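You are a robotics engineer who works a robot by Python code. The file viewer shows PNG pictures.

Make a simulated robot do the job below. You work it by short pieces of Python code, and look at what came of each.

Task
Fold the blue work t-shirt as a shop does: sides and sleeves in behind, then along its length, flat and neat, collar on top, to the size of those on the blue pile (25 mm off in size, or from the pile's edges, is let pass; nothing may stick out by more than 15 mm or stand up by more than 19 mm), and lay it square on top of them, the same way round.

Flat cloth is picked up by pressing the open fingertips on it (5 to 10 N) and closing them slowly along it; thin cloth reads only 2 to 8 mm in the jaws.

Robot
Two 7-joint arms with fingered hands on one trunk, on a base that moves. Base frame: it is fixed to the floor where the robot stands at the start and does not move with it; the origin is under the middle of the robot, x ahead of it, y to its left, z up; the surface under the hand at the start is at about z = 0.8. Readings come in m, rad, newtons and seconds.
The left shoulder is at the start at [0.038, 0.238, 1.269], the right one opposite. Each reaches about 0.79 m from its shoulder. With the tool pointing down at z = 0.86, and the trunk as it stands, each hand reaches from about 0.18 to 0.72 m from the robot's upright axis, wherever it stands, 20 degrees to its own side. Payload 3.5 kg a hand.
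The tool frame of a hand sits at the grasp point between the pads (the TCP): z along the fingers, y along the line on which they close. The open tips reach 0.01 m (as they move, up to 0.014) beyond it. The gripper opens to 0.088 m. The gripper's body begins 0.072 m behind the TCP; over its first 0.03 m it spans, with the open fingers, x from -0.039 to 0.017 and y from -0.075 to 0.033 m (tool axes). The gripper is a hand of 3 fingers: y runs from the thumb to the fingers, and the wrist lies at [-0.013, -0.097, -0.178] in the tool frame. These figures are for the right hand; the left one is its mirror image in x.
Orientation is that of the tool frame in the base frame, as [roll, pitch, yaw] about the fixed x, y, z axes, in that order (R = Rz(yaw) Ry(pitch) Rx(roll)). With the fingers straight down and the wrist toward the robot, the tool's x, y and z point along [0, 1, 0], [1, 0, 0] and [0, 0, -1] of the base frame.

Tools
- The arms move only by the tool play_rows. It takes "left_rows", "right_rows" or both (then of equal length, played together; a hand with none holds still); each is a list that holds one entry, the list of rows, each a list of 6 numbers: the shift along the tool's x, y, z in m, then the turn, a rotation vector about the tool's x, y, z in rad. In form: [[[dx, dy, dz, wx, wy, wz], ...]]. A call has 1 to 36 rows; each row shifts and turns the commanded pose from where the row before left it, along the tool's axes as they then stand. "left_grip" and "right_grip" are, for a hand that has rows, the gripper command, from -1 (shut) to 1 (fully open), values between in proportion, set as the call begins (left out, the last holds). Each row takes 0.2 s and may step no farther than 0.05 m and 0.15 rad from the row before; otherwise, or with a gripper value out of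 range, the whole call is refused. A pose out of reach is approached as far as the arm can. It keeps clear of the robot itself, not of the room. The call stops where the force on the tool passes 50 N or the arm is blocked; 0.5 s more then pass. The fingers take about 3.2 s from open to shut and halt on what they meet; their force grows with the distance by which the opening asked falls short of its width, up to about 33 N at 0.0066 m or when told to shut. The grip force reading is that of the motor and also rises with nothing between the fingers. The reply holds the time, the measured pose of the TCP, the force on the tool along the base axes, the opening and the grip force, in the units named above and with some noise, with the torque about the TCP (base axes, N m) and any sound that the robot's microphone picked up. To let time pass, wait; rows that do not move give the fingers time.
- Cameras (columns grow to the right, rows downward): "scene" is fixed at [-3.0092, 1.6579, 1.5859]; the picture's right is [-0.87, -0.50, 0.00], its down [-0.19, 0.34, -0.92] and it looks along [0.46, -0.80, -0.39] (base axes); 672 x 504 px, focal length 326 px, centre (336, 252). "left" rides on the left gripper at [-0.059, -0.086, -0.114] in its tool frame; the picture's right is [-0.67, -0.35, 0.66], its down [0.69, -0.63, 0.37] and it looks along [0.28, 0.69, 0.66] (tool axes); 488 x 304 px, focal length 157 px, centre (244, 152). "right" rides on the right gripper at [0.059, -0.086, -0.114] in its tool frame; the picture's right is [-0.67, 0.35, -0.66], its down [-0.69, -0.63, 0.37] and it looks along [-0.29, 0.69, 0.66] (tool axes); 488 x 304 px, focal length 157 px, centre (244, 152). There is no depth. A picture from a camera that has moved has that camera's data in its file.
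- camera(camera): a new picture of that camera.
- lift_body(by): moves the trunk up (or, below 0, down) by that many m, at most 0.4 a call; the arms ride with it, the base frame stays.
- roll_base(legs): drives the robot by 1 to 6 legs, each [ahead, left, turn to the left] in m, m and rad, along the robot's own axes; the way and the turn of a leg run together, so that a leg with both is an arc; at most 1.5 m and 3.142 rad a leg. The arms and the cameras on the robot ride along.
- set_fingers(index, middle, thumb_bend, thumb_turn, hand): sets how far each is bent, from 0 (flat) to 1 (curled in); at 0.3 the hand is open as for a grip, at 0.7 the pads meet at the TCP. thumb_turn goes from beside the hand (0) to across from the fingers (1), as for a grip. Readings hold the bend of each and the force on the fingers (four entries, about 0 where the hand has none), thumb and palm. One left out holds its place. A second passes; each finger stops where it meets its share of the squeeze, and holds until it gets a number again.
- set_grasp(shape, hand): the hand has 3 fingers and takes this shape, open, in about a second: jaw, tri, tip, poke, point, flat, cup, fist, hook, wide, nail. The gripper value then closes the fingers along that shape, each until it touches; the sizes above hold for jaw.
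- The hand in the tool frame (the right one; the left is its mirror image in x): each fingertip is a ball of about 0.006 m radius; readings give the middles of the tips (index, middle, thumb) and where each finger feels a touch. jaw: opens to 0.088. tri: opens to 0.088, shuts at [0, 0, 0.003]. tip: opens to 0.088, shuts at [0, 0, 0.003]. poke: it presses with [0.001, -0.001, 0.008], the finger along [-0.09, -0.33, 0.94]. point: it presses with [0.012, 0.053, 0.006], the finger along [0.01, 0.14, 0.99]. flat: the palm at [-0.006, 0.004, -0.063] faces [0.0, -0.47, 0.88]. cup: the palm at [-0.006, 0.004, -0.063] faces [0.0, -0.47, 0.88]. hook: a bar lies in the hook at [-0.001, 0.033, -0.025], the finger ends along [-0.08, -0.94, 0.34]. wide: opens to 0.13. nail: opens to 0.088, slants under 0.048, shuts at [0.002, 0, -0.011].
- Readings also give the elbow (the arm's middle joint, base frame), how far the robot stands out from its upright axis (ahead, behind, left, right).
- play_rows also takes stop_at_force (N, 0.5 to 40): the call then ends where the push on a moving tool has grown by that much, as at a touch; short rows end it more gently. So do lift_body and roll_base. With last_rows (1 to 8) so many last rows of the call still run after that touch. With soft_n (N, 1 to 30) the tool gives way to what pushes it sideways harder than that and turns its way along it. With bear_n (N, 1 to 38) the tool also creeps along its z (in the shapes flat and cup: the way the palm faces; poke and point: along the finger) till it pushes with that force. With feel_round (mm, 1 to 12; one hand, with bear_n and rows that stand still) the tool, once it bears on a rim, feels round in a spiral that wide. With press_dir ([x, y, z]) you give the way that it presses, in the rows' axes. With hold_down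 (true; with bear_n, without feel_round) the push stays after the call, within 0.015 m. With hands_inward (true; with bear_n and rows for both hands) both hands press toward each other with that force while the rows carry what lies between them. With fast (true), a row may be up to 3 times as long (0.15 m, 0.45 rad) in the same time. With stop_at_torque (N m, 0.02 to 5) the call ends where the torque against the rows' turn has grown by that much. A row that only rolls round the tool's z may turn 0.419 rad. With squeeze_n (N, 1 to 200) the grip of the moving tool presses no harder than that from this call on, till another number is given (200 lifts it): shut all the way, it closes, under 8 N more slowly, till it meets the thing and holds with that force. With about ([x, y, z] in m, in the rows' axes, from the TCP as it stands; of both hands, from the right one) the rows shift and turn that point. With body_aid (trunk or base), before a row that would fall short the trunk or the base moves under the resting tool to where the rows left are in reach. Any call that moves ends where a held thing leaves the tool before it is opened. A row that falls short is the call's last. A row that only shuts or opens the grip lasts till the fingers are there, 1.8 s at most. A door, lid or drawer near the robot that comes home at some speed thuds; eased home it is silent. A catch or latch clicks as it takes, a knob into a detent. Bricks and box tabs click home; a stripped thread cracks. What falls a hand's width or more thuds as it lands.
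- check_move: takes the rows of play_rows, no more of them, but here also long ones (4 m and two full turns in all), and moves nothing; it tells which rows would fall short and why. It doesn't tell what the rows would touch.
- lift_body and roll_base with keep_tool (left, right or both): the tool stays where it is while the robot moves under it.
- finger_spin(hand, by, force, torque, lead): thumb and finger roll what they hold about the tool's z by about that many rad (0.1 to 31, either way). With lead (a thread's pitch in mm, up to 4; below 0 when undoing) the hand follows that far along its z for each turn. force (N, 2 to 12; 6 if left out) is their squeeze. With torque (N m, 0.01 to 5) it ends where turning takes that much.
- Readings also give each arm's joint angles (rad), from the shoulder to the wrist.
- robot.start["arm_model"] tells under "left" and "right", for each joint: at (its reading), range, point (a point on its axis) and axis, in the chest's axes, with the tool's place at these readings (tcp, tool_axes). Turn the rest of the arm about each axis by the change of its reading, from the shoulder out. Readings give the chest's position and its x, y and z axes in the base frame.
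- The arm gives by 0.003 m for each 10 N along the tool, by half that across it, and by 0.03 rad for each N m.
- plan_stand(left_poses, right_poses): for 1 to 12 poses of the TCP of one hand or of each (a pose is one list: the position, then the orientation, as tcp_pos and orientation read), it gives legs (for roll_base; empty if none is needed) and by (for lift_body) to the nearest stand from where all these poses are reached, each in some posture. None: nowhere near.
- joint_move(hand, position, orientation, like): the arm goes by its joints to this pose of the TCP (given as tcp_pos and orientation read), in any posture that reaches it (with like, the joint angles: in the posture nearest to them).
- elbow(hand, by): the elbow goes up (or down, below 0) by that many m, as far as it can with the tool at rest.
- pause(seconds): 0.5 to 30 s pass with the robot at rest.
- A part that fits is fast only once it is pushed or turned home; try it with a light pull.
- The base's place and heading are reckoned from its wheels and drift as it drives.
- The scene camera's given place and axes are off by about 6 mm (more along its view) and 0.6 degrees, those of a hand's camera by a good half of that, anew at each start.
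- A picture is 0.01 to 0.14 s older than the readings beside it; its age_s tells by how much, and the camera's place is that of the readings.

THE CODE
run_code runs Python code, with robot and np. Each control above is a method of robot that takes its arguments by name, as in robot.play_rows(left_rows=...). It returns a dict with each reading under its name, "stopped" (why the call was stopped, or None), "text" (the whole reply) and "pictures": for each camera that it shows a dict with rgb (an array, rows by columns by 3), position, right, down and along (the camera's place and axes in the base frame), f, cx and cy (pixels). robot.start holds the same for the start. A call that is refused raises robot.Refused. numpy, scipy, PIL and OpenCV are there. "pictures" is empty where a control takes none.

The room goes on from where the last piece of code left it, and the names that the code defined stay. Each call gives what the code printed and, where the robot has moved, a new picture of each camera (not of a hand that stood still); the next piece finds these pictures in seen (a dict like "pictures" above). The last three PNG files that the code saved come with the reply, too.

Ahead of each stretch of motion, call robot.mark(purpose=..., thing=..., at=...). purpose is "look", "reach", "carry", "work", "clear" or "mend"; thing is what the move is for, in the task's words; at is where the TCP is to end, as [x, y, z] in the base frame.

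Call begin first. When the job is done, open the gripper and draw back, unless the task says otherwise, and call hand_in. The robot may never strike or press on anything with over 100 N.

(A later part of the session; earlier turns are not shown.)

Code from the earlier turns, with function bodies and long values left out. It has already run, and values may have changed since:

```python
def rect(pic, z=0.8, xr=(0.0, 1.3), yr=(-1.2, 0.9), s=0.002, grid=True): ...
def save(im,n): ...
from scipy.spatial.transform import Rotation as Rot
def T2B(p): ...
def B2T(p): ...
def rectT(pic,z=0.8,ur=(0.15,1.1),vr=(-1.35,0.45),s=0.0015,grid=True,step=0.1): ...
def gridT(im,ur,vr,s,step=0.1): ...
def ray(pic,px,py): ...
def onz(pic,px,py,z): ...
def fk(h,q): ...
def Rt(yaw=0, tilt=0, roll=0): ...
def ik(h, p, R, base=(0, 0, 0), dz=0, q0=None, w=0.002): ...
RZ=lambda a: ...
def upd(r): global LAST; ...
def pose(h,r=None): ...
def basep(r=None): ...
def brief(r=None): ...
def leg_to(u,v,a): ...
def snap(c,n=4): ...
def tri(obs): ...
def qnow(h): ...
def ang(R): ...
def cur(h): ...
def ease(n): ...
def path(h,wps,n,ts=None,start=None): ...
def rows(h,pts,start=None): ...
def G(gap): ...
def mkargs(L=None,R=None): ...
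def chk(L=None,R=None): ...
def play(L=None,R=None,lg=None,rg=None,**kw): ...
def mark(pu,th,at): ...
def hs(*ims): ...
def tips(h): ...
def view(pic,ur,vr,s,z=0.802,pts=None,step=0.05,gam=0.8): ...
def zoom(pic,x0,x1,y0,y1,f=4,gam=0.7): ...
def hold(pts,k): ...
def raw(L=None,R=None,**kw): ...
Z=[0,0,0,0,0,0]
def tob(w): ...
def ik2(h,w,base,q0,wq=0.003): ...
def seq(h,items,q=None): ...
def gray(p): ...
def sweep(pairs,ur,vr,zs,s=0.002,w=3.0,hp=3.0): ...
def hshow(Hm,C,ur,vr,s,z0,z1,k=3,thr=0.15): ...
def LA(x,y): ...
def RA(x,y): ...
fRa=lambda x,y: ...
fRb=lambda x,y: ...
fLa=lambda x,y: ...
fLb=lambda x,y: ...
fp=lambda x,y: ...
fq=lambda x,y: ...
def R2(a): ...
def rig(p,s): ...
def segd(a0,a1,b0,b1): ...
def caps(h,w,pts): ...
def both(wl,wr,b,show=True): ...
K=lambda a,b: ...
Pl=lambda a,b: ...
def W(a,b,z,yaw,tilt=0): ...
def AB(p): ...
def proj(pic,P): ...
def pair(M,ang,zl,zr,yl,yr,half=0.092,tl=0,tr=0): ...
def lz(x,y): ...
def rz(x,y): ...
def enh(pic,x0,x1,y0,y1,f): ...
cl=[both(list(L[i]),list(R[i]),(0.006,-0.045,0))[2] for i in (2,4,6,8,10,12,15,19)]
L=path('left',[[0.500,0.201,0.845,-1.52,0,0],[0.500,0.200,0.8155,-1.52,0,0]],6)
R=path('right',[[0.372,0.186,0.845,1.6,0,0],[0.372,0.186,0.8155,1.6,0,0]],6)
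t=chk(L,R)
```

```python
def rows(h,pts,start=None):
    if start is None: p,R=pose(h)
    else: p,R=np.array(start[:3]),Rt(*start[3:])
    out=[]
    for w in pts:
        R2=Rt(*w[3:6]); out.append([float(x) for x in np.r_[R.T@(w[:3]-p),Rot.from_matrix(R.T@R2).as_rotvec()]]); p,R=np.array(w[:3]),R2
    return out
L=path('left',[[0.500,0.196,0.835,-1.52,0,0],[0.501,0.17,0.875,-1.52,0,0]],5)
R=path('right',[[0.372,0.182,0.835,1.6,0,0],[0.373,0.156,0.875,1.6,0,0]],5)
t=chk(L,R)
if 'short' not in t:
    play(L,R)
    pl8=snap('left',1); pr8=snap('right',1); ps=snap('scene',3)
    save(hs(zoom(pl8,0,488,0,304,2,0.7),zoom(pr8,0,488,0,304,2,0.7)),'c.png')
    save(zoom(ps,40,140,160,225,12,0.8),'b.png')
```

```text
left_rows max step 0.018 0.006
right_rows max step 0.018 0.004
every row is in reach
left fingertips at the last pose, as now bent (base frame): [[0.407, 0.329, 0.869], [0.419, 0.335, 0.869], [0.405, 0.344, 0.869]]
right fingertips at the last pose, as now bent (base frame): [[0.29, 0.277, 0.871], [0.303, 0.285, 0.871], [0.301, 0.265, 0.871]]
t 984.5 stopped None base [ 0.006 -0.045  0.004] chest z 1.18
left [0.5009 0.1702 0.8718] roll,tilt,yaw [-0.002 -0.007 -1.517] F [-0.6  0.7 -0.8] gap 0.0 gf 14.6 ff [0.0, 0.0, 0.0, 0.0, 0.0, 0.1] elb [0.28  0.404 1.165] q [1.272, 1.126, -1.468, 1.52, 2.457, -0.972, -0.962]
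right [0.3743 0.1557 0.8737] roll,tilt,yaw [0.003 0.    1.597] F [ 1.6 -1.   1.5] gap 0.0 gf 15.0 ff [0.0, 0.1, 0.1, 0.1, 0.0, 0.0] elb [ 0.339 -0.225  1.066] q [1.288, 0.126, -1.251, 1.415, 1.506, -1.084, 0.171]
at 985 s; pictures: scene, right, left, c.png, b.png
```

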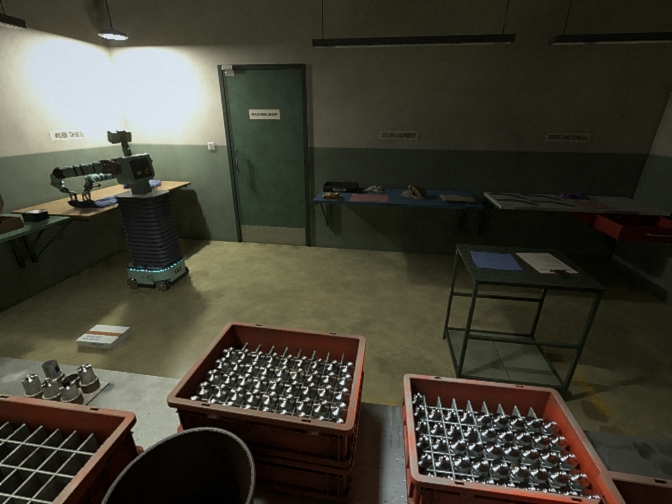

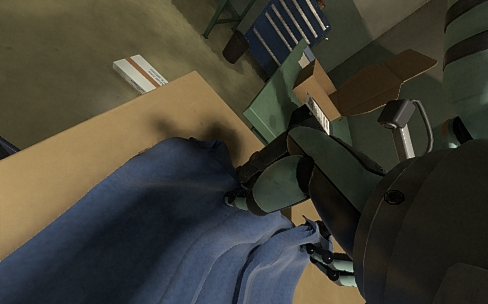

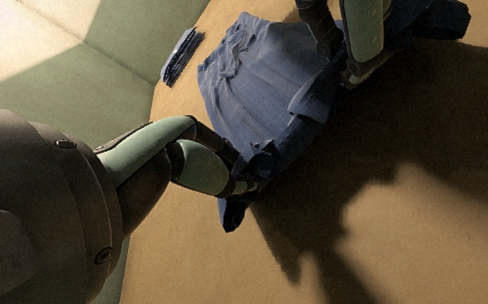

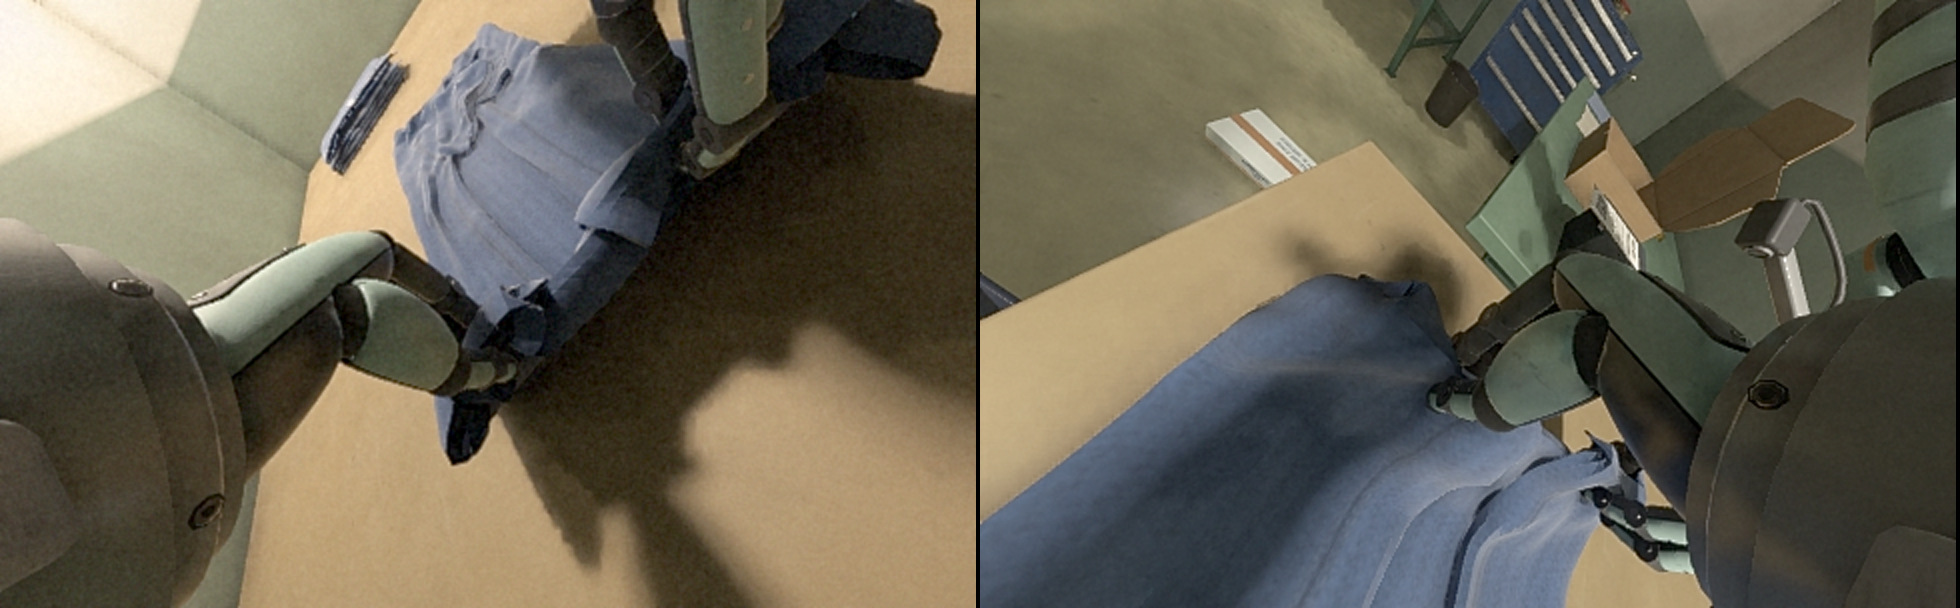

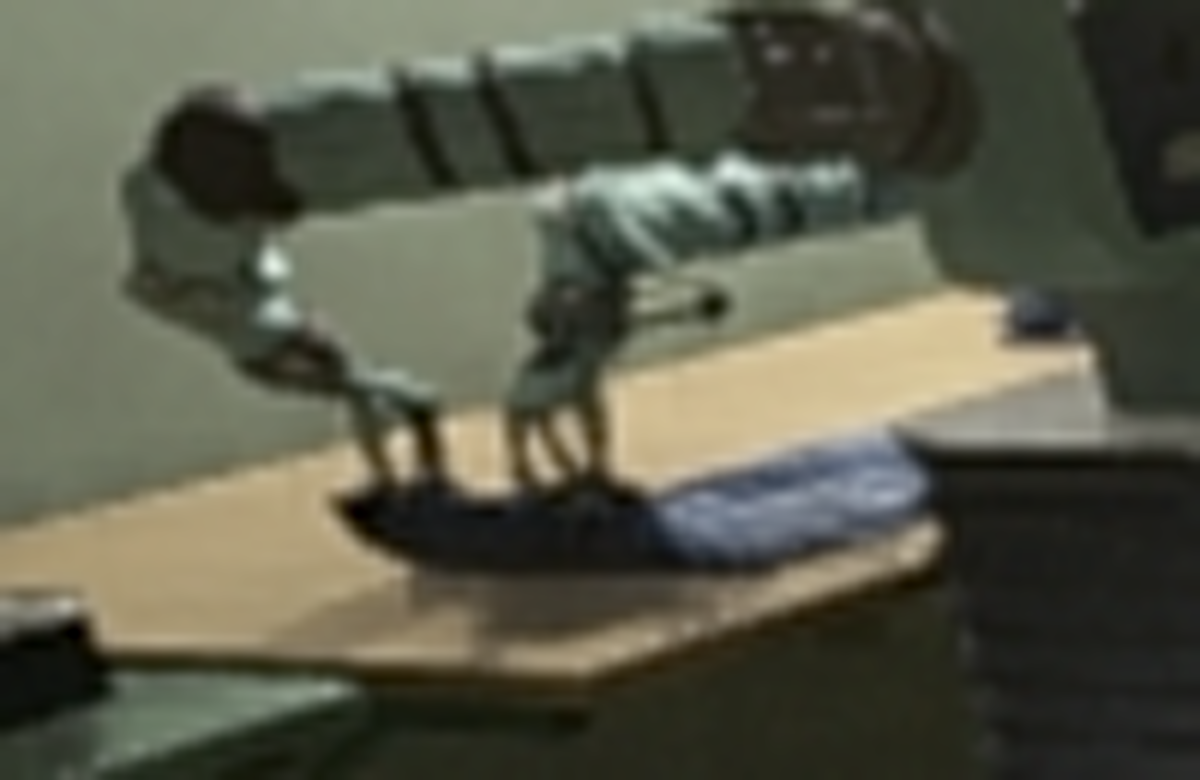

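```python
L=path('left',[[0.502,0.10,0.95,-1.52,0,0],[0.504,0.0,1.015,-1.52,0,0]],8)
R=path('right',[[0.374,0.086,0.95,1.6,0,0],[0.376,-0.012,1.015,1.6,0,0]],8)
t=chk(L,R)
if 'short' not in t:
    play(L,R)
    ps0=snap('scene',2)
    mark('work','lower half of the blue work t-shirt',[0.512,-0.37,0.84])
    upd(robot.roll_base(legs=[leg_to(0.004,-0.275,0)])); brief()
    pl8=snap('left',1); pr8=snap('right',1); ps=snap('scene',3)
    save(hs(zoom(pl8,0,488,0,304,2,0.7),zoom(pr8,0,488,0,304,2,0.7)),'c.png')
    save(hs(zoom(ps0,50,140,160,225,10,0.8),zoom(ps,50,140,160,225,10,0.8)),'b.png')
    ur,vr=(0.24,0.64),(-0.5,0.1)
    save(hs(view(pl8,ur,vr,0.00065,z=0.81,step=0.02),view(pr8,ur,vr,0.00065,z=0.81,step=0.02)),'a.png')
```

```text
left_rows max step 0.037 0.003
right_rows max step 0.037 0.001
every row is in reach
left fingertips at the last pose, as now bent (base frame): [[0.47, 0.171, 1.013], [0.482, 0.177, 1.013], [0.468, 0.187, 1.013]]
right fingertips at the last pose, as now bent (base frame): [[0.351, 0.121, 1.012], [0.364, 0.129, 1.012], [0.363, 0.109, 1.012]]
t 987.0 stopped None base [ 0.006 -0.045  0.004] chest z 1.1791
left [5.0440e-01 2.0000e-04 1.0161e+00] roll,tilt,yaw [-0.002  0.006 -1.517] F [ 0.8  0.8 -0.3] gap 0.0 gf 15.0 ff [0.0, 0.0, 0.1, 0.0, 0.0, 0.1] elb [0.335 0.321 1.248] q [1.714, 0.909, -1.539, 1.606, 2.426, -0.963, -0.447]
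right [ 0.376  -0.0115  1.015 ] roll,tilt,yaw [-0.    -0.004  1.604] F [-0.1  1.3  1.8] gap 0.0 gf 14.8 ff [0.0, 0.1, 0.1, 0.1, 0.0, 0.1] elb [ 0.349 -0.389  1.154] q [1.386, 0.737, -1.065, 2.018, 1.897, -1.274, 0.279]
t 989.8 stopped None base [ 0.006 -0.273  0.004] chest z 1.1791
left [ 0.503  -0.2325  1.0161] roll,tilt,yaw [-0.002  0.004 -1.518] F [-0.4  0.  -2. ] gap 0.0 gf 14.5 ff [0.0, 0.0, 0.0, 0.0, 0.0, 0.0] elb [0.333 0.09  1.248] q [1.714, 0.909, -1.539, 1.606, 2.426, -0.963, -0.447]
right [ 0.3751 -0.2449  1.0156] roll,tilt,yaw [ 0.    -0.002  1.602] F [-0.4 -0.9  3.5] gap 0.0 gf 15.0 ff [0.1, 0.1, 0.1, 0.0, 0.0, 0.1] elb [ 0.348 -0.621  1.154] q [1.388, 0.738, -1.063, 2.018, 1.901, -1.276, 0.278]
at 990 s; pictures: scene, right, left, c.png, b.png, a.png
```

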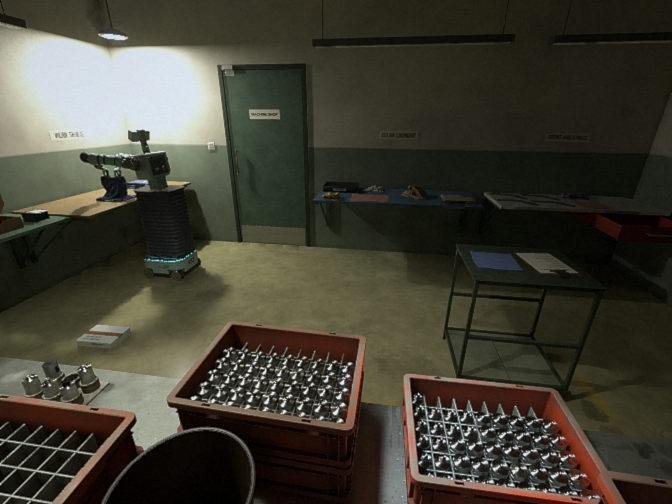

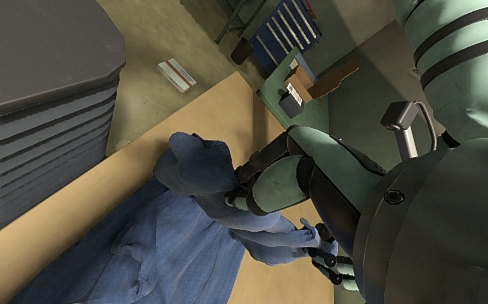

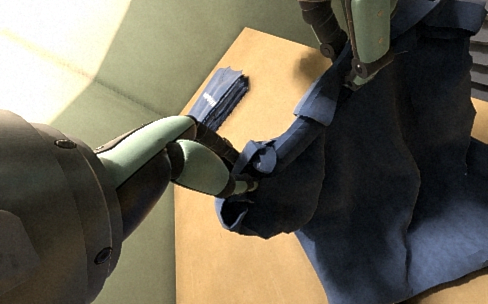

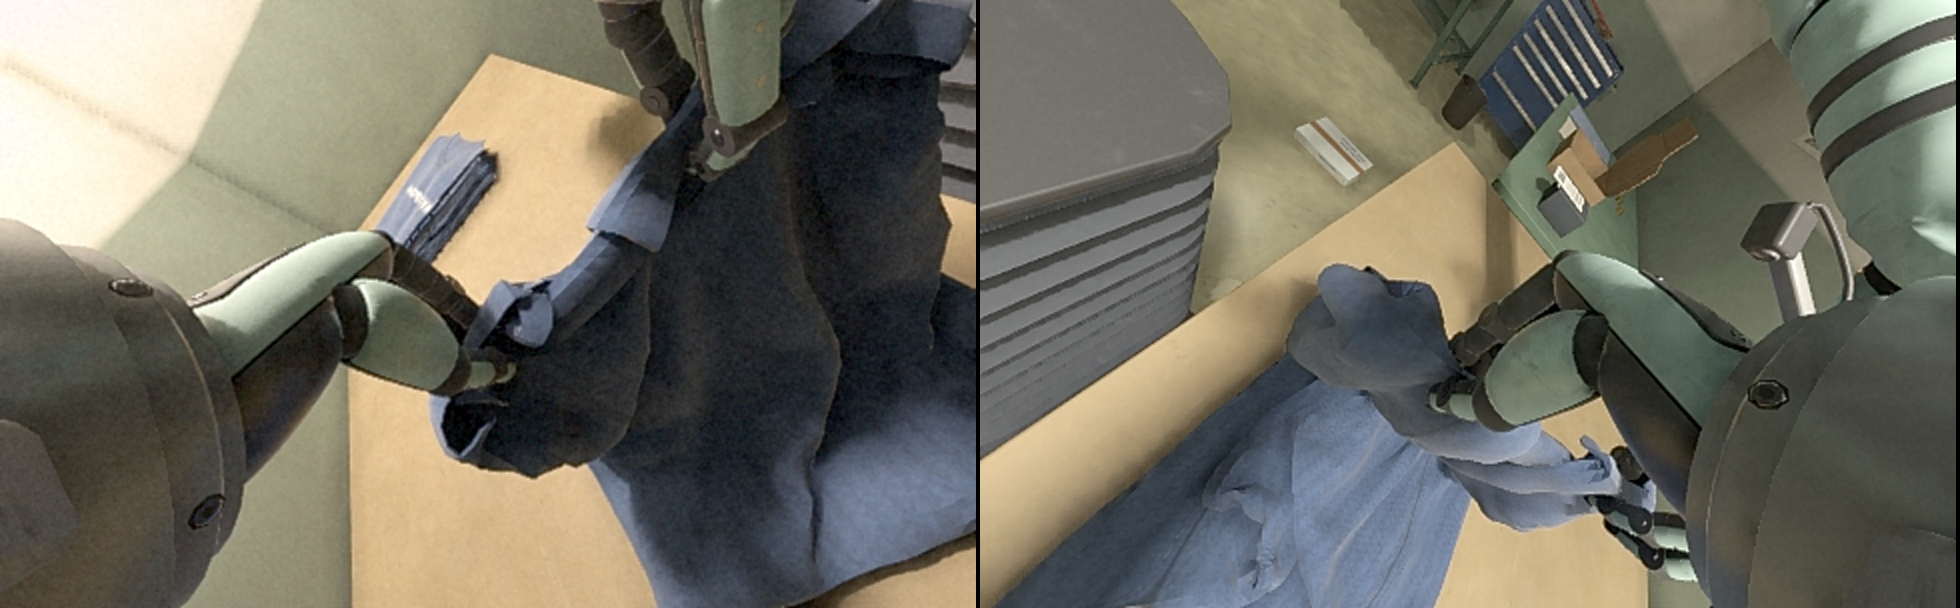

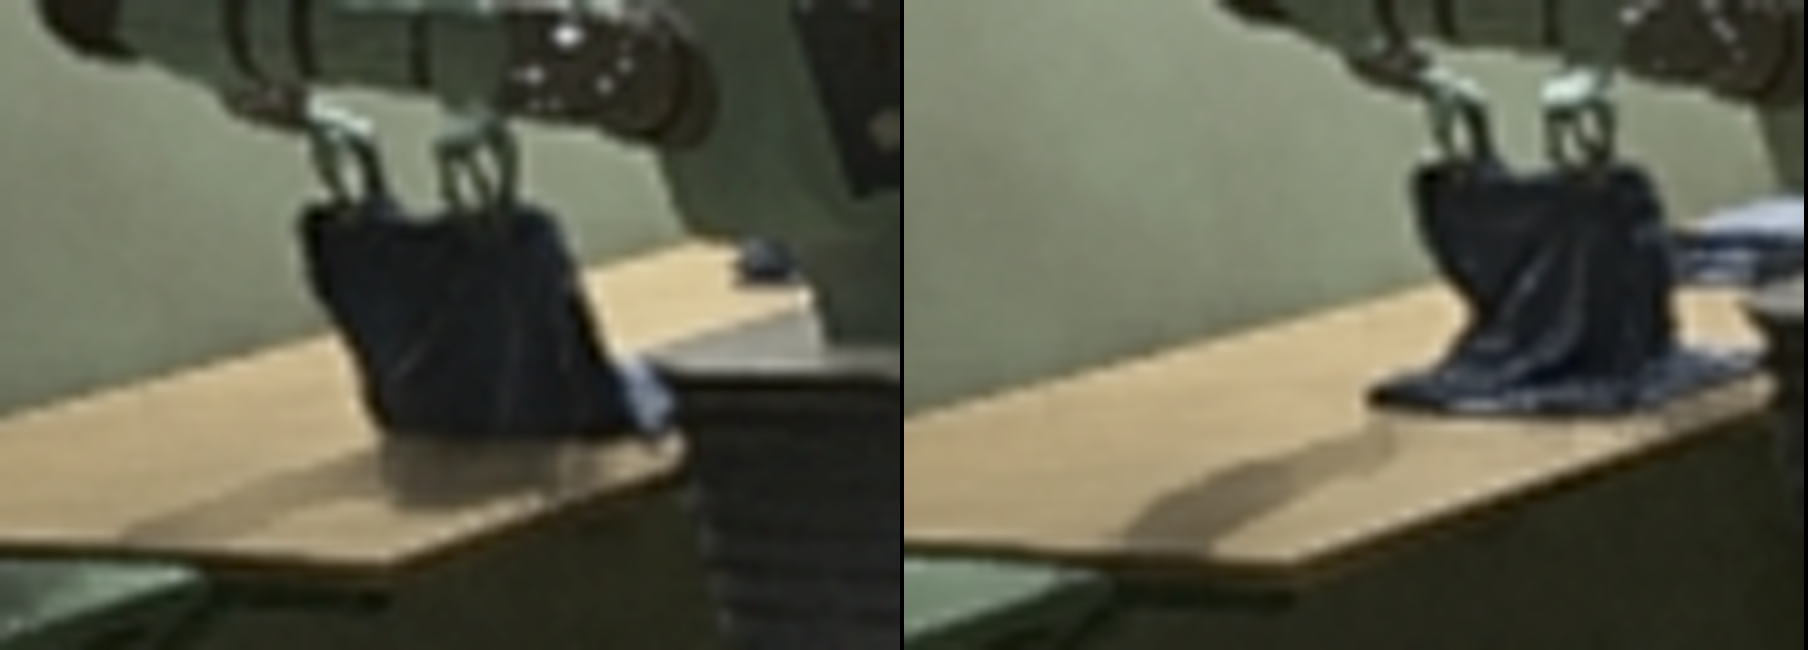

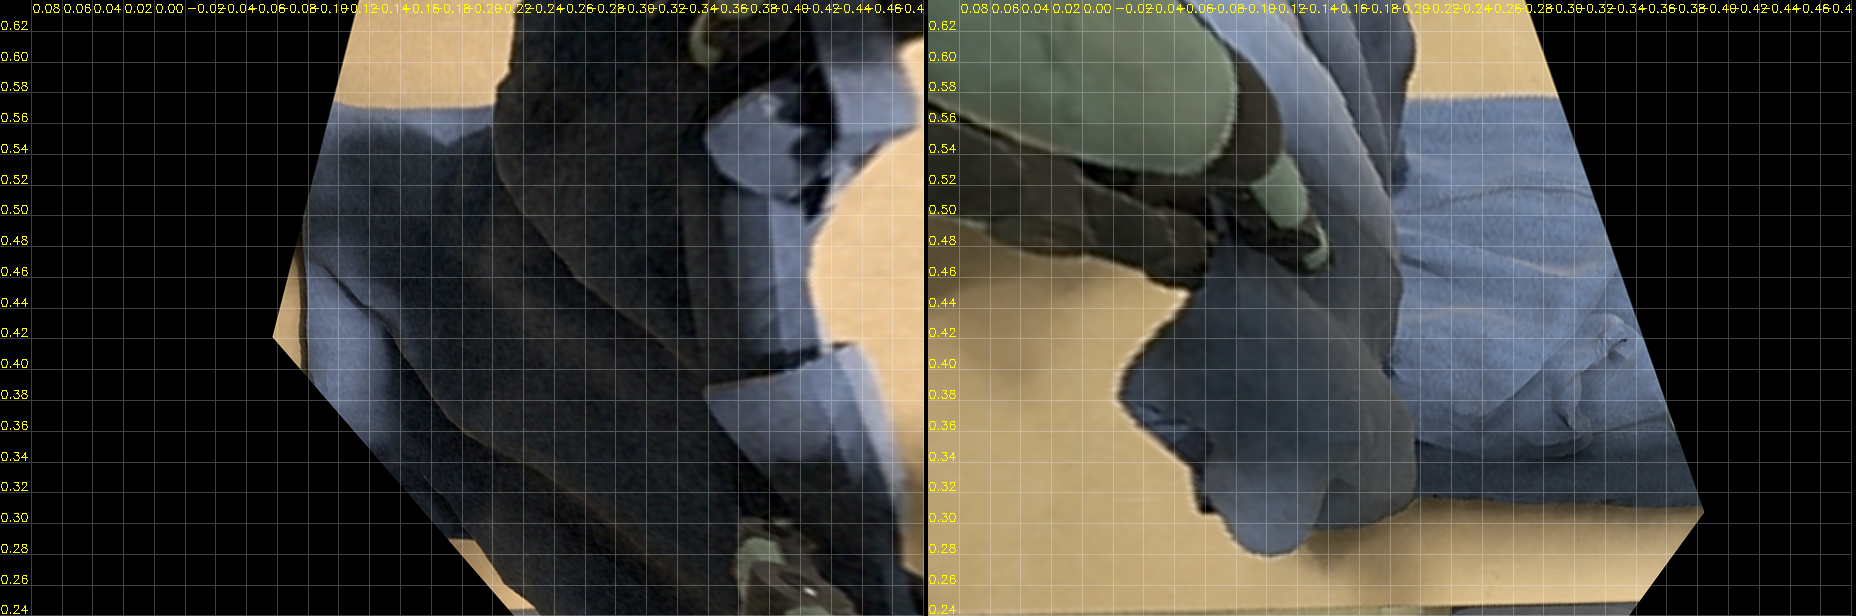

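```python
L=path('left',[[0.508,-0.295,0.955,-1.52,-0.08,0],[0.512,-0.335,0.89,-1.52,-0.15,0],[0.513,-0.352,0.842,-1.52,-0.15,0]],12)
R=path('right',[[0.379,-0.295,0.948,1.6,0.08,0],[0.382,-0.325,0.888,1.6,0.15,0],[0.383,-0.338,0.842,1.6,0.15,0]],12)
t=chk(L,R)
if 'short' not in t:
    play(L,R)
    pl8=snap('left',2); pr8=snap('right',2); ps=snap('scene',3)
    save(hs(zoom(pl8,0,488,0,304,2,0.7),zoom(pr8,0,488,0,304,2,0.7)),'c.png')
    save(zoom(ps,50,140,160,225,10,0.8),'b.png')
    ur,vr=(0.24,0.64),(-0.48,-0.04)
    save(hs(view(pl8,ur,vr,0.00046,z=0.815,step=0.02),view(pr8,ur,vr,0.00046,z=0.815,step=0.02)),'a.png')
```

```text
left_rows max step 0.024 0.028
right_rows max step 0.022 0.03
every row is in reach
left fingertips at the last pose, as now bent (base frame): [[0.602, -0.153, 0.838], [0.614, -0.147, 0.838], [0.6, -0.138, 0.84]]
right fingertips at the last pose, as now bent (base frame): [[0.472, -0.179, 0.839], [0.485, -0.172, 0.839], [0.484, -0.192, 0.837]]
t 993.9 stopped None base [ 0.006 -0.272  0.004] chest z 1.1782
left [ 0.5127 -0.3497  0.8422] roll,tilt,yaw [ 0.    -0.152 -1.524] F [-0.2  0.1  1.9] gap 0.0 gf 14.9 ff [0.0, 0.0, 0.0, 0.0, 0.0, 0.0] elb [ 0.365 -0.063  1.146] q [1.56, 0.305, -1.669, 1.068, 2.206, -0.864, -0.428]
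right [ 0.3828 -0.3359  0.8416] roll,tilt,yaw [-0.002  0.149  1.6  ] F [-0.  -1.2  2.1] gap 0.0 gf 14.6 ff [0.0, 0.0, 0.1, 0.0, 0.1, 0.1] elb [ 0.249 -0.702  1.034] q [0.798, 0.878, -1.009, 1.937, 1.749, -0.981, -0.408]
at 995 s; pictures: scene, right, left, c.png, b.png, a.png
```

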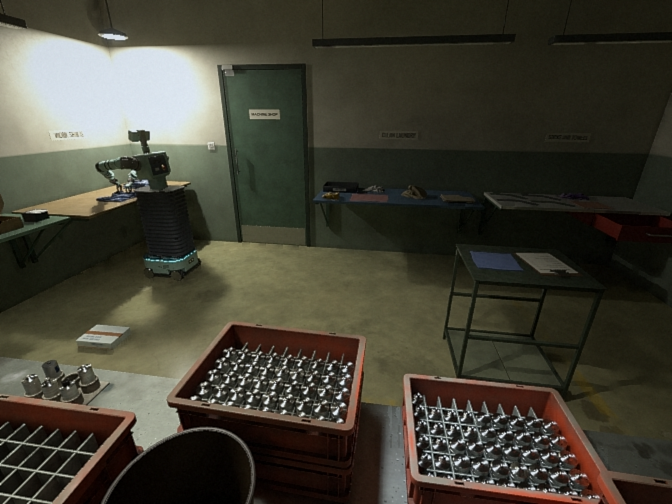

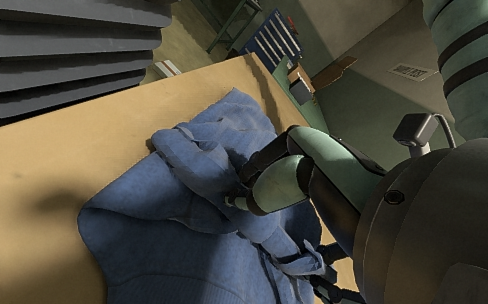

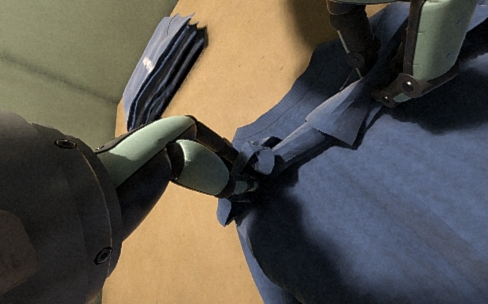

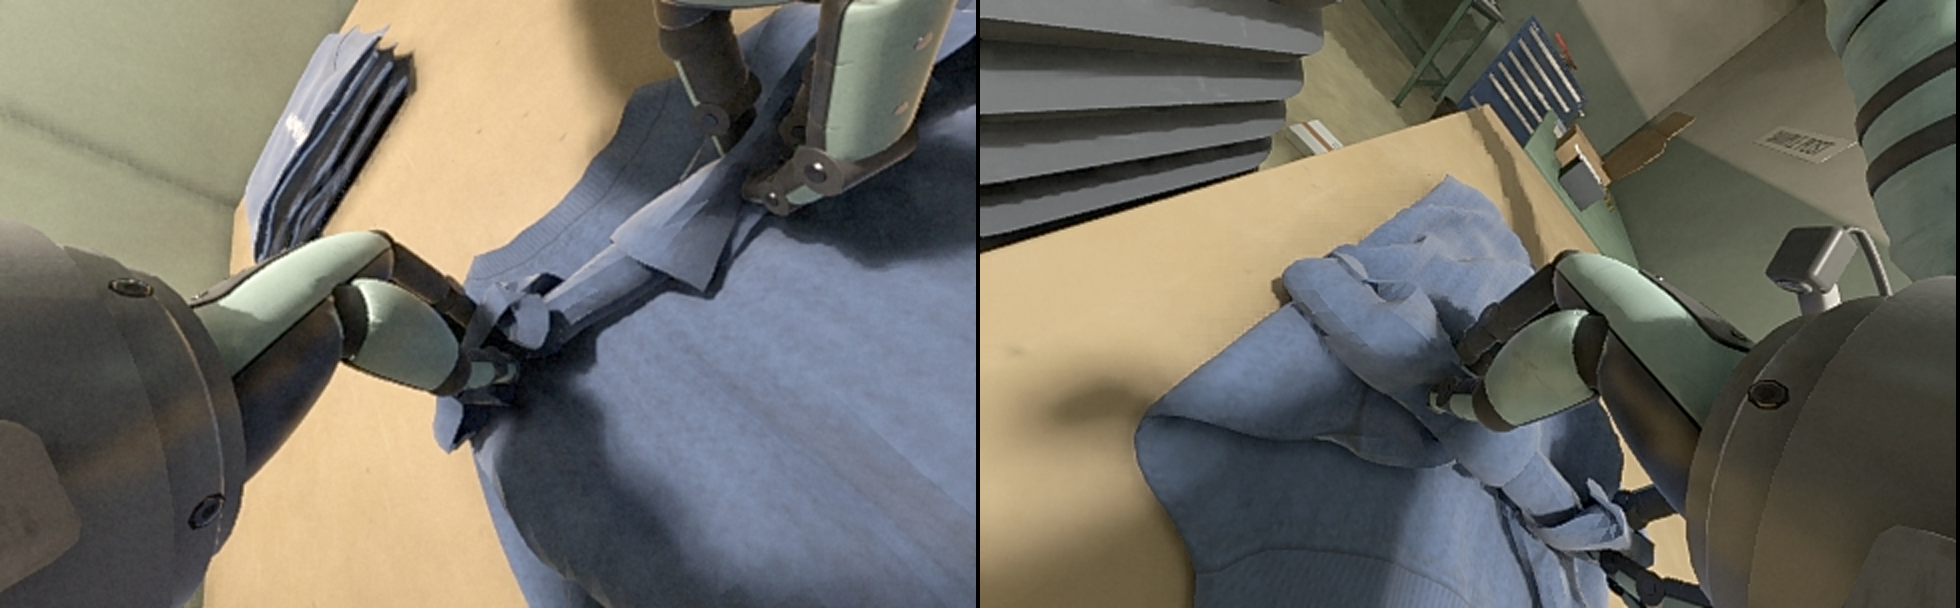

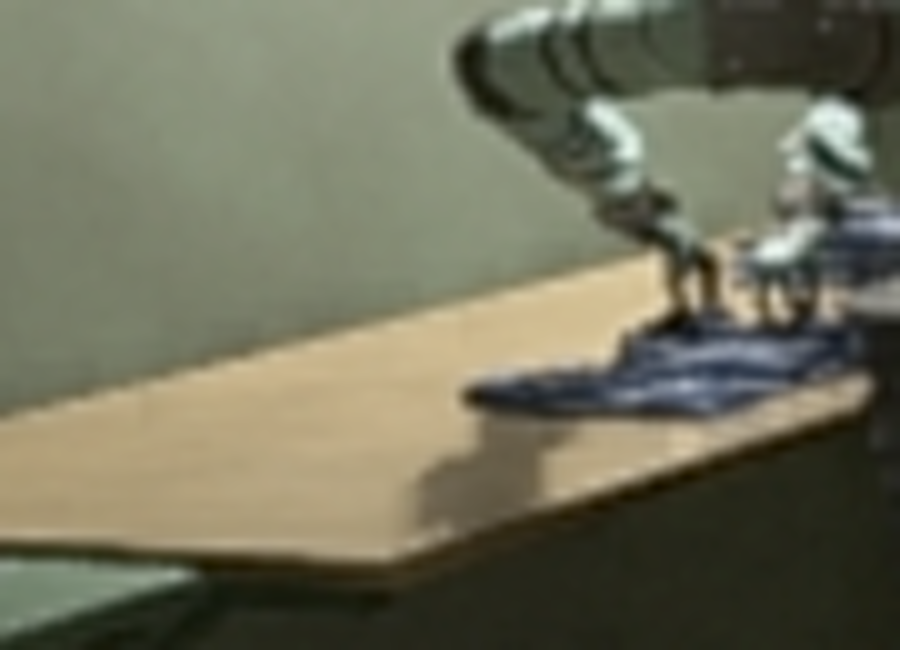

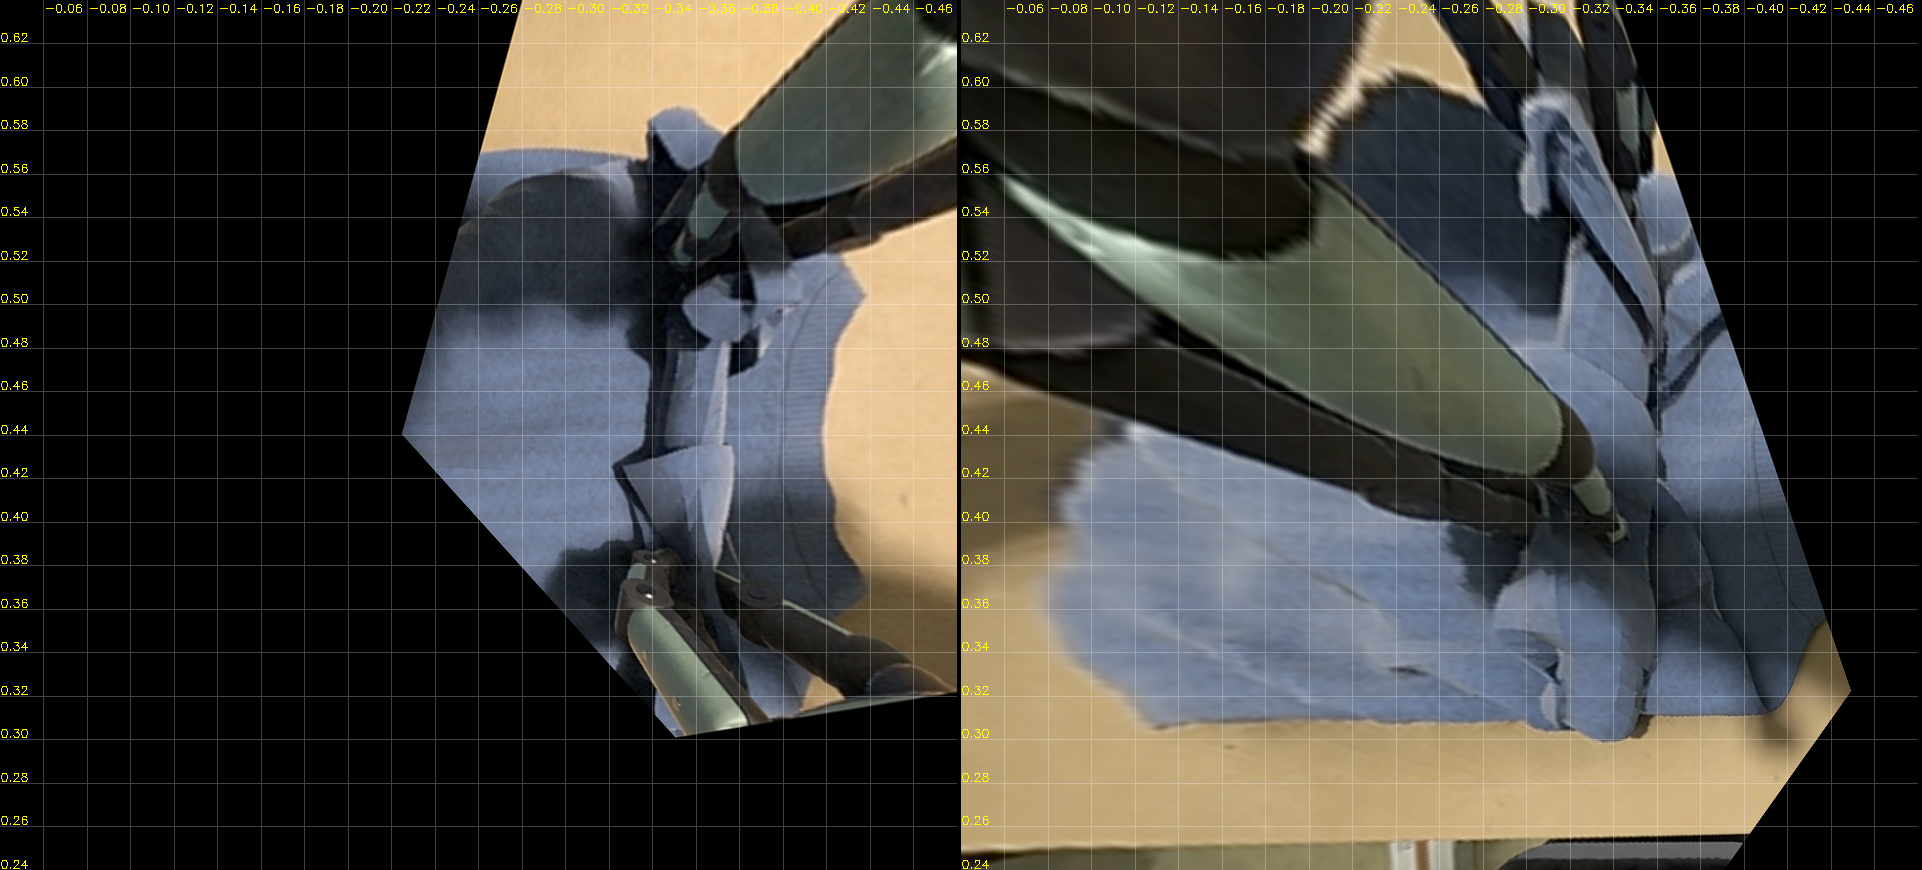

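```python
L=path('left',[[0.514,-0.353,0.833,-1.52,-0.05,0]],2)
R=path('right',[[0.383,-0.339,0.833,1.6,0.05,0]],2)
play(L,R)
mark('clear','blue work t-shirt',[0.48,-0.25,0.98])
raw([Z]*3,[Z]*3,left_grip=G(0.022),right_grip=G(0.022))
L=path('left',[[0.515,-0.385,0.828,-1.52,0,0],[0.516,-0.42,0.826,-1.52,0,0],[0.516,-0.425,0.87,-1.45,0,0],[0.49,-0.30,0.96,-1.0,0,0],[0.46,-0.19,0.99,-0.6,0,0]],22)
R=path('right',[[0.382,-0.372,0.829,1.6,0,0],[0.381,-0.41,0.826,1.6,0,0],[0.381,-0.42,0.87,1.5,0,0],[0.39,-0.42,0.95,1.05,0,0],[0.41,-0.42,0.99,0.6,0,0]],22)
t=chk(L,R)
cl=[both(list(L[i]),list(R[i]),(0.006,-0.272,0))[2] for i in (3,6,9,11,13,15,18,21)]
if 'short' not in t and min(cl)>0.03:
    play(L,R)
    pl8=snap('left',2); pr8=snap('right',2)
    save(hs(zoom(pl8,0,488,0,304,2,0.7),zoom(pr8,0,488,0,304,2,0.7)),'c.png')
    ur,vr=(0.24,0.64),(-0.48,-0.04)
    save(hs(view(pl8,ur,vr,0.00046,z=0.818,step=0.02),view(pr8,ur,vr,0.00046,z=0.818,step=0.02)),'a.png')
```

```text
t 995.8 stopped None base [ 0.006 -0.272  0.004] chest z 1.1797
left [ 0.5141 -0.3527  0.833 ] roll,tilt,yaw [ 0.    -0.049 -1.518] F [-1.2  1.5  1.1] gap 0.0 gf 15.1 ff [0.1, 0.0, 0.1, 0.0, 0.0, 0.0] elb [ 0.362 -0.051  1.131] q [1.494, 0.328, -1.635, 1.073, 2.22, -0.771, -0.545]
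right [ 0.3835 -0.339   0.8336] roll,tilt,yaw [-0.     0.053  1.6  ] F [-0.2 -0.5  4.6] gap 0.0 gf 14.8 ff [0.0, 0.1, 0.0, 0.1, 0.0, 0.1] elb [ 0.259 -0.694  1.041] q [0.846, 0.862, -1.063, 1.929, 1.684, -1.038, -0.3]
t 997.5 stopped None base [ 0.006 -0.272  0.004] chest z 1.1797
left [ 0.5142 -0.3528  0.8328] roll,tilt,yaw [ 0.    -0.051 -1.517] F [-1.   1.5  0.4] gap 0.0235 gf 0.0 ff [0.1, 0.1, 0.0, 0.1, 0.0, 0.0] elb [ 0.362 -0.051  1.131] q [1.496, 0.328, -1.635, 1.073, 2.22, -0.771, -0.543]
right [ 0.3836 -0.3394  0.8333] roll,tilt,yaw [-0.     0.055  1.6  ] F [-0.1 -0.9  3.2] gap 0.0232 gf 0.1 ff [0.1, 0.0, 0.0, 0.0, 0.0, 0.0] elb [ 0.259 -0.694  1.041] q [0.846, 0.862, -1.061, 1.929, 1.684, -1.038, -0.302]
left_rows max step 0.028 0.073
right_rows max step 0.02 0.085
every row is in reach
left fingertips at the last pose, as now bent (base frame): [[0.513, -0.024, 0.986], [0.516, -0.011, 0.986], [0.48, -0.011, 0.987]]
right fingertips at the last pose, as now bent (base frame): [[0.537, -0.23, 0.987], [0.549, -0.238, 0.987], [0.521, -0.262, 0.988]]
[ 0.52 -0.41  0.83 -1.52  0.    0.  ] [ 0.38 -0.37  0.83  1.6   0.    0.  ] (0.006, -0.272, 0) err 0 0 clear 34 elbow q 0.81 1.92
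[ 0.52 -0.42  0.87 -1.45  0.    0.  ] [ 0.38 -0.41  0.83  1.59  0.    0.  ] (0.006, -0.272, 0) err 0 0 clear 55 elbow q 0.91 1.94
[ 0.51 -0.39  0.92 -1.27  0.    0.  ] [ 0.38 -0.42  0.88  1.45  0.    0.  ] (0.006, -0.272, 0) err 0 0 clear 63 elbow q 1.28 2.09
[ 0.5  -0.34  0.94 -1.13  0.    0.  ] [ 0.38 -0.42  0.91  1.3   0.    0.  ] (0.006, -0.272, 0) err 0 0 clear 69 elbow q 1.55 2.17
[ 0.49 -0.3   0.96 -0.99  0.    0.  ] [ 0.39 -0.42  0.94  1.14  0.    0.  ] (0.006, -0.272, 0) err 0 0 clear 81 elbow q 1.75 2.25
[ 0.48 -0.26  0.97 -0.86  0.    0.  ] [ 0.39 -0.42  0.96  0.97  0.    0.  ] (0.006, -0.272, 0) err 0 0 clear 100 elbow q 1.90 2.30
[ 0.47 -0.22  0.99 -0.7   0.    0.  ] [ 0.4  -0.42  0.98  0.75  0.    0.  ] (0.006, -0.272, 0) err 0 0 clear 133 elbow q 2.05 2.35
[ 0.46 -0.19  0.99 -0.6   0.    0.  ] [ 0.41 -0.42  0.99  0.6   0.    0.  ] (0.006, -0.272, 0) err 0 0 clear 157 elbow q 2.13 2.36
t 1005.0 stopped None base [ 0.006 -0.272  0.004] chest z 1.1799
left [ 0.46   -0.1899  0.9894] roll,tilt,yaw [-0.     0.007 -0.597] F [-0.2  1.1  1.1] gap 0.0235 gf 0.0 ff [0.1, 0.1, 0.0, 0.0, 0.0, 0.0] elb [0.301 0.15  1.195] q [1.415, 1.066, -1.267, 2.155, 1.36, -1.232, 1.288]
right [ 0.4099 -0.4189  0.99  ] roll,tilt,yaw [-0.002  0.002  0.602] F [0.4 1.3 0.6] gap 0.0232 gf 0.1 ff [0.0, 0.0, 0.0, 0.1, 0.0, 0.1] elb [ 0.243 -0.757  1.162] q [1.08, 1.255, -0.939, 2.386, 1.41, -1.351, 1.223]
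at 1005 s; pictures: scene, right, left, c.png, a.png
```

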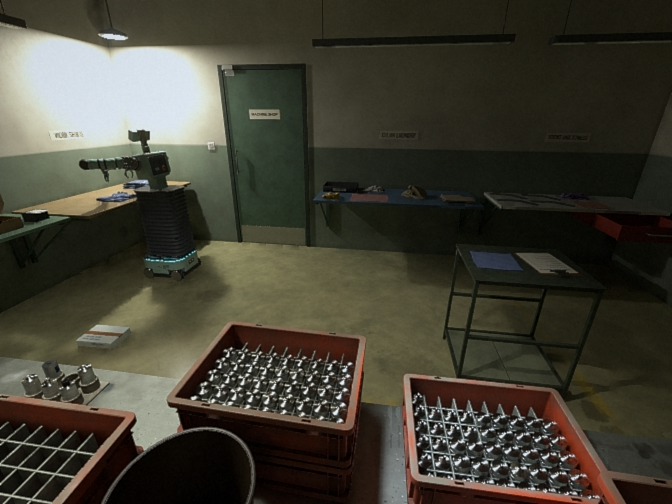

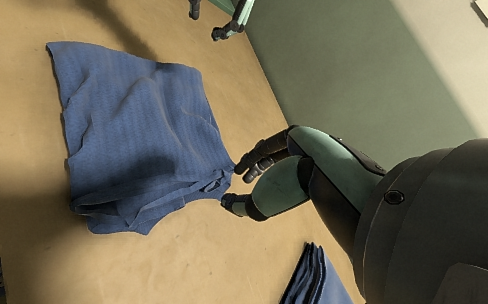

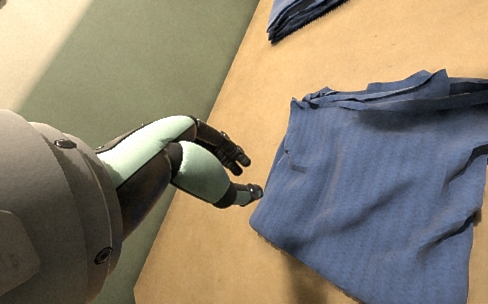

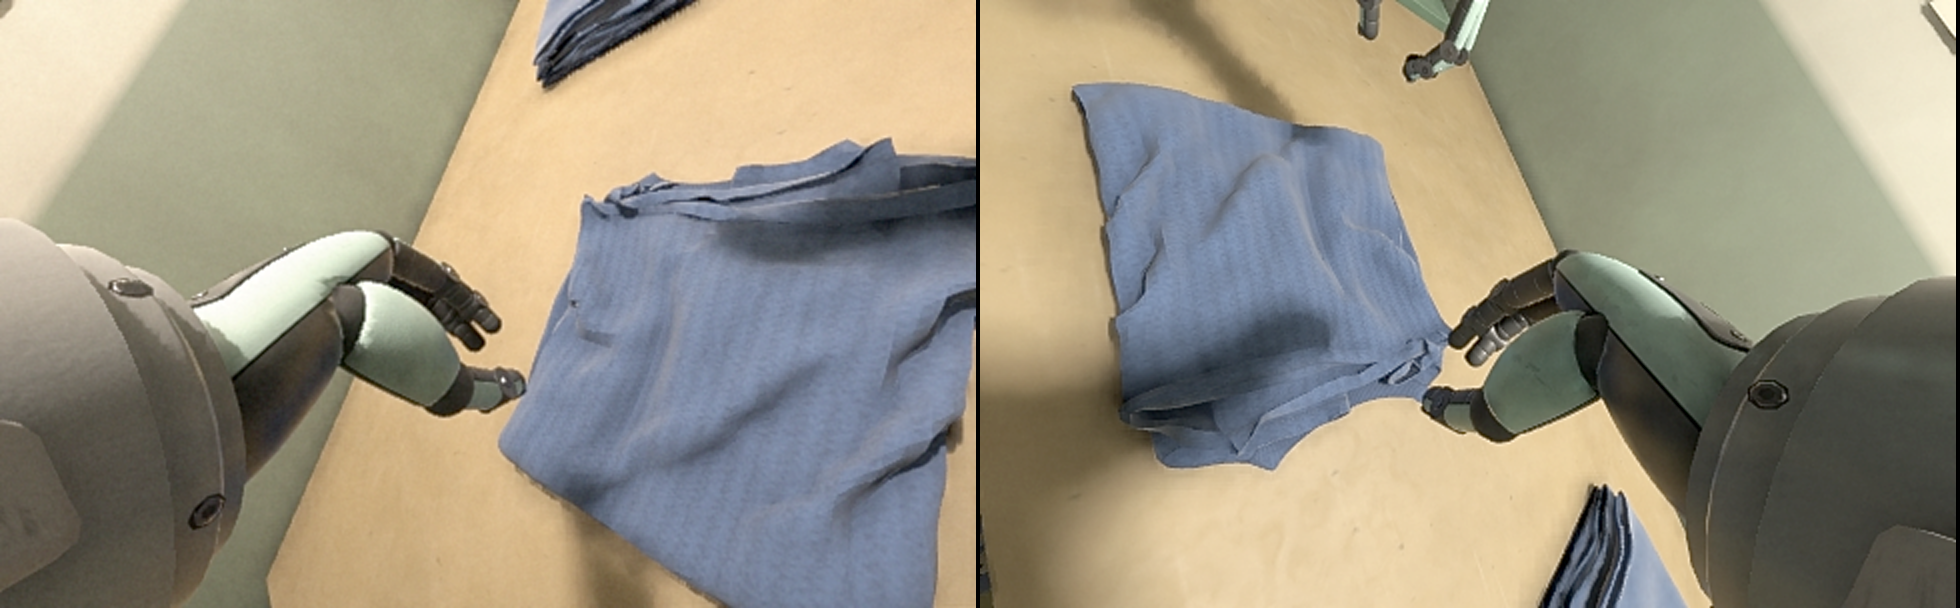

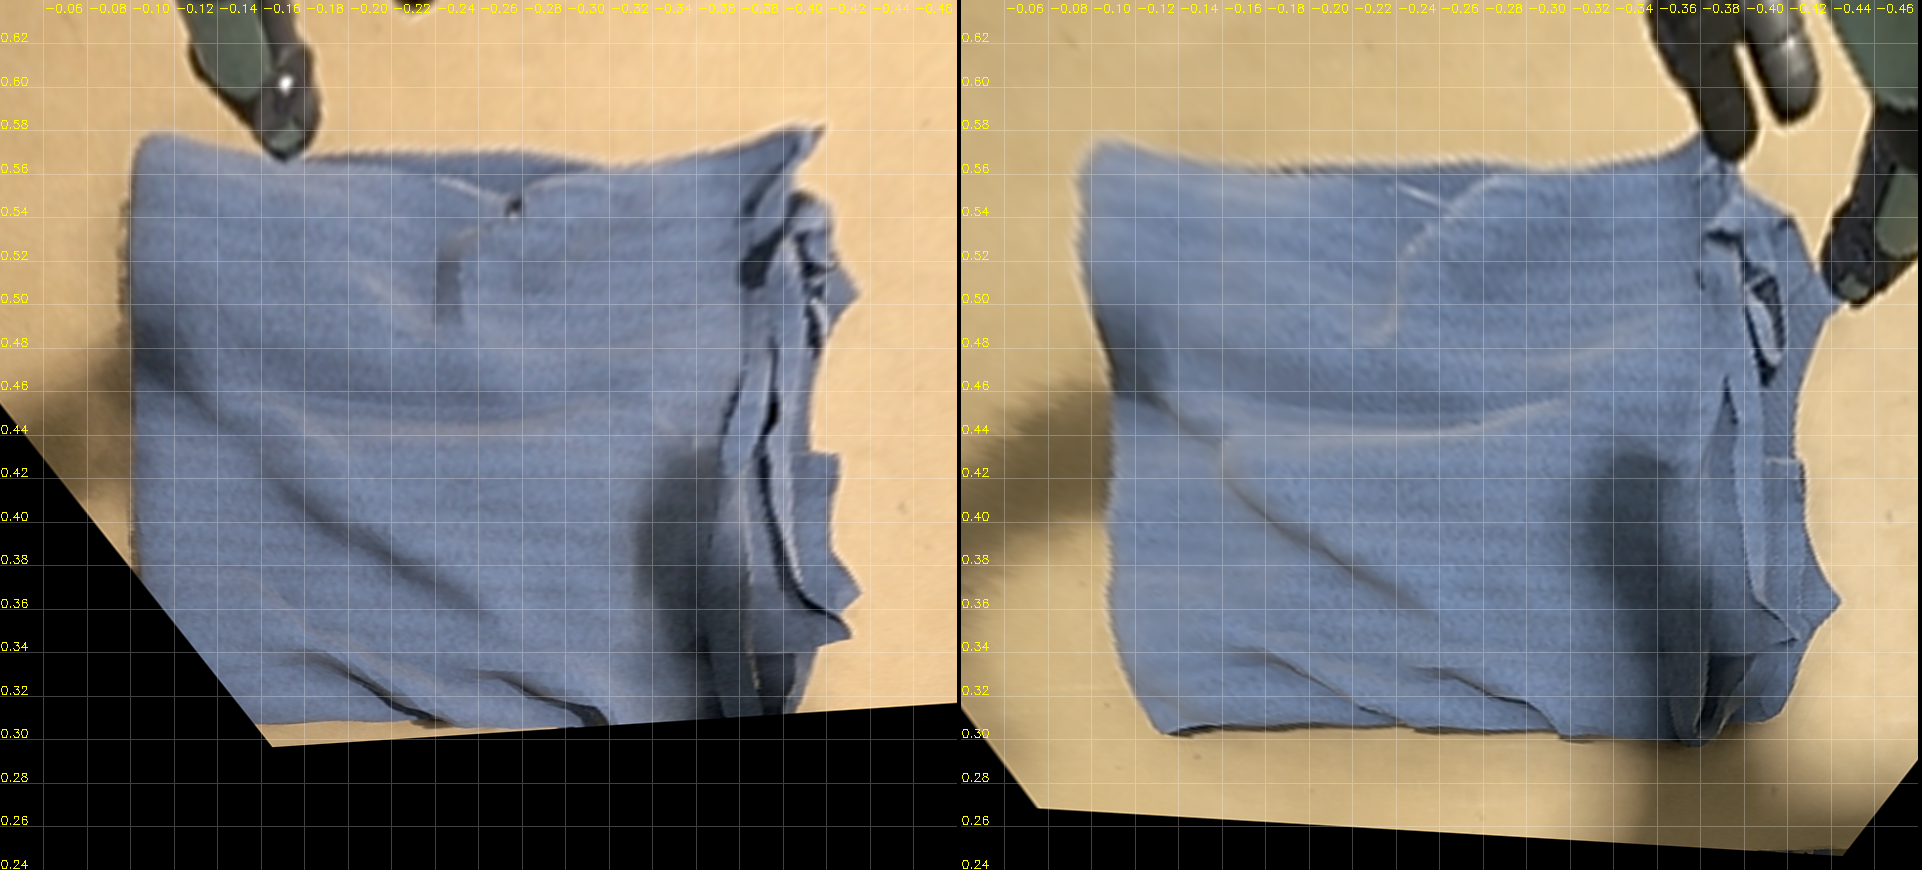

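```python
save(hs(zoom(pl8,280,488,50,150,5,0.6),zoom(pr8,50,250,140,250,4.6,0.55)),'a.png')
ur,vr=(0.28,0.60),(-0.46,-0.07)
Hm,C=sweep([(pl8,pr8)],ur,vr,np.arange(0.80,0.866,0.001),s=0.001,w=5)[:2]
save(hshow(Hm,C,ur,vr,0.001,0.8,0.85,k=4),'b.png')
```

```text
at 1005 s; pictures: a.png, b.png
```

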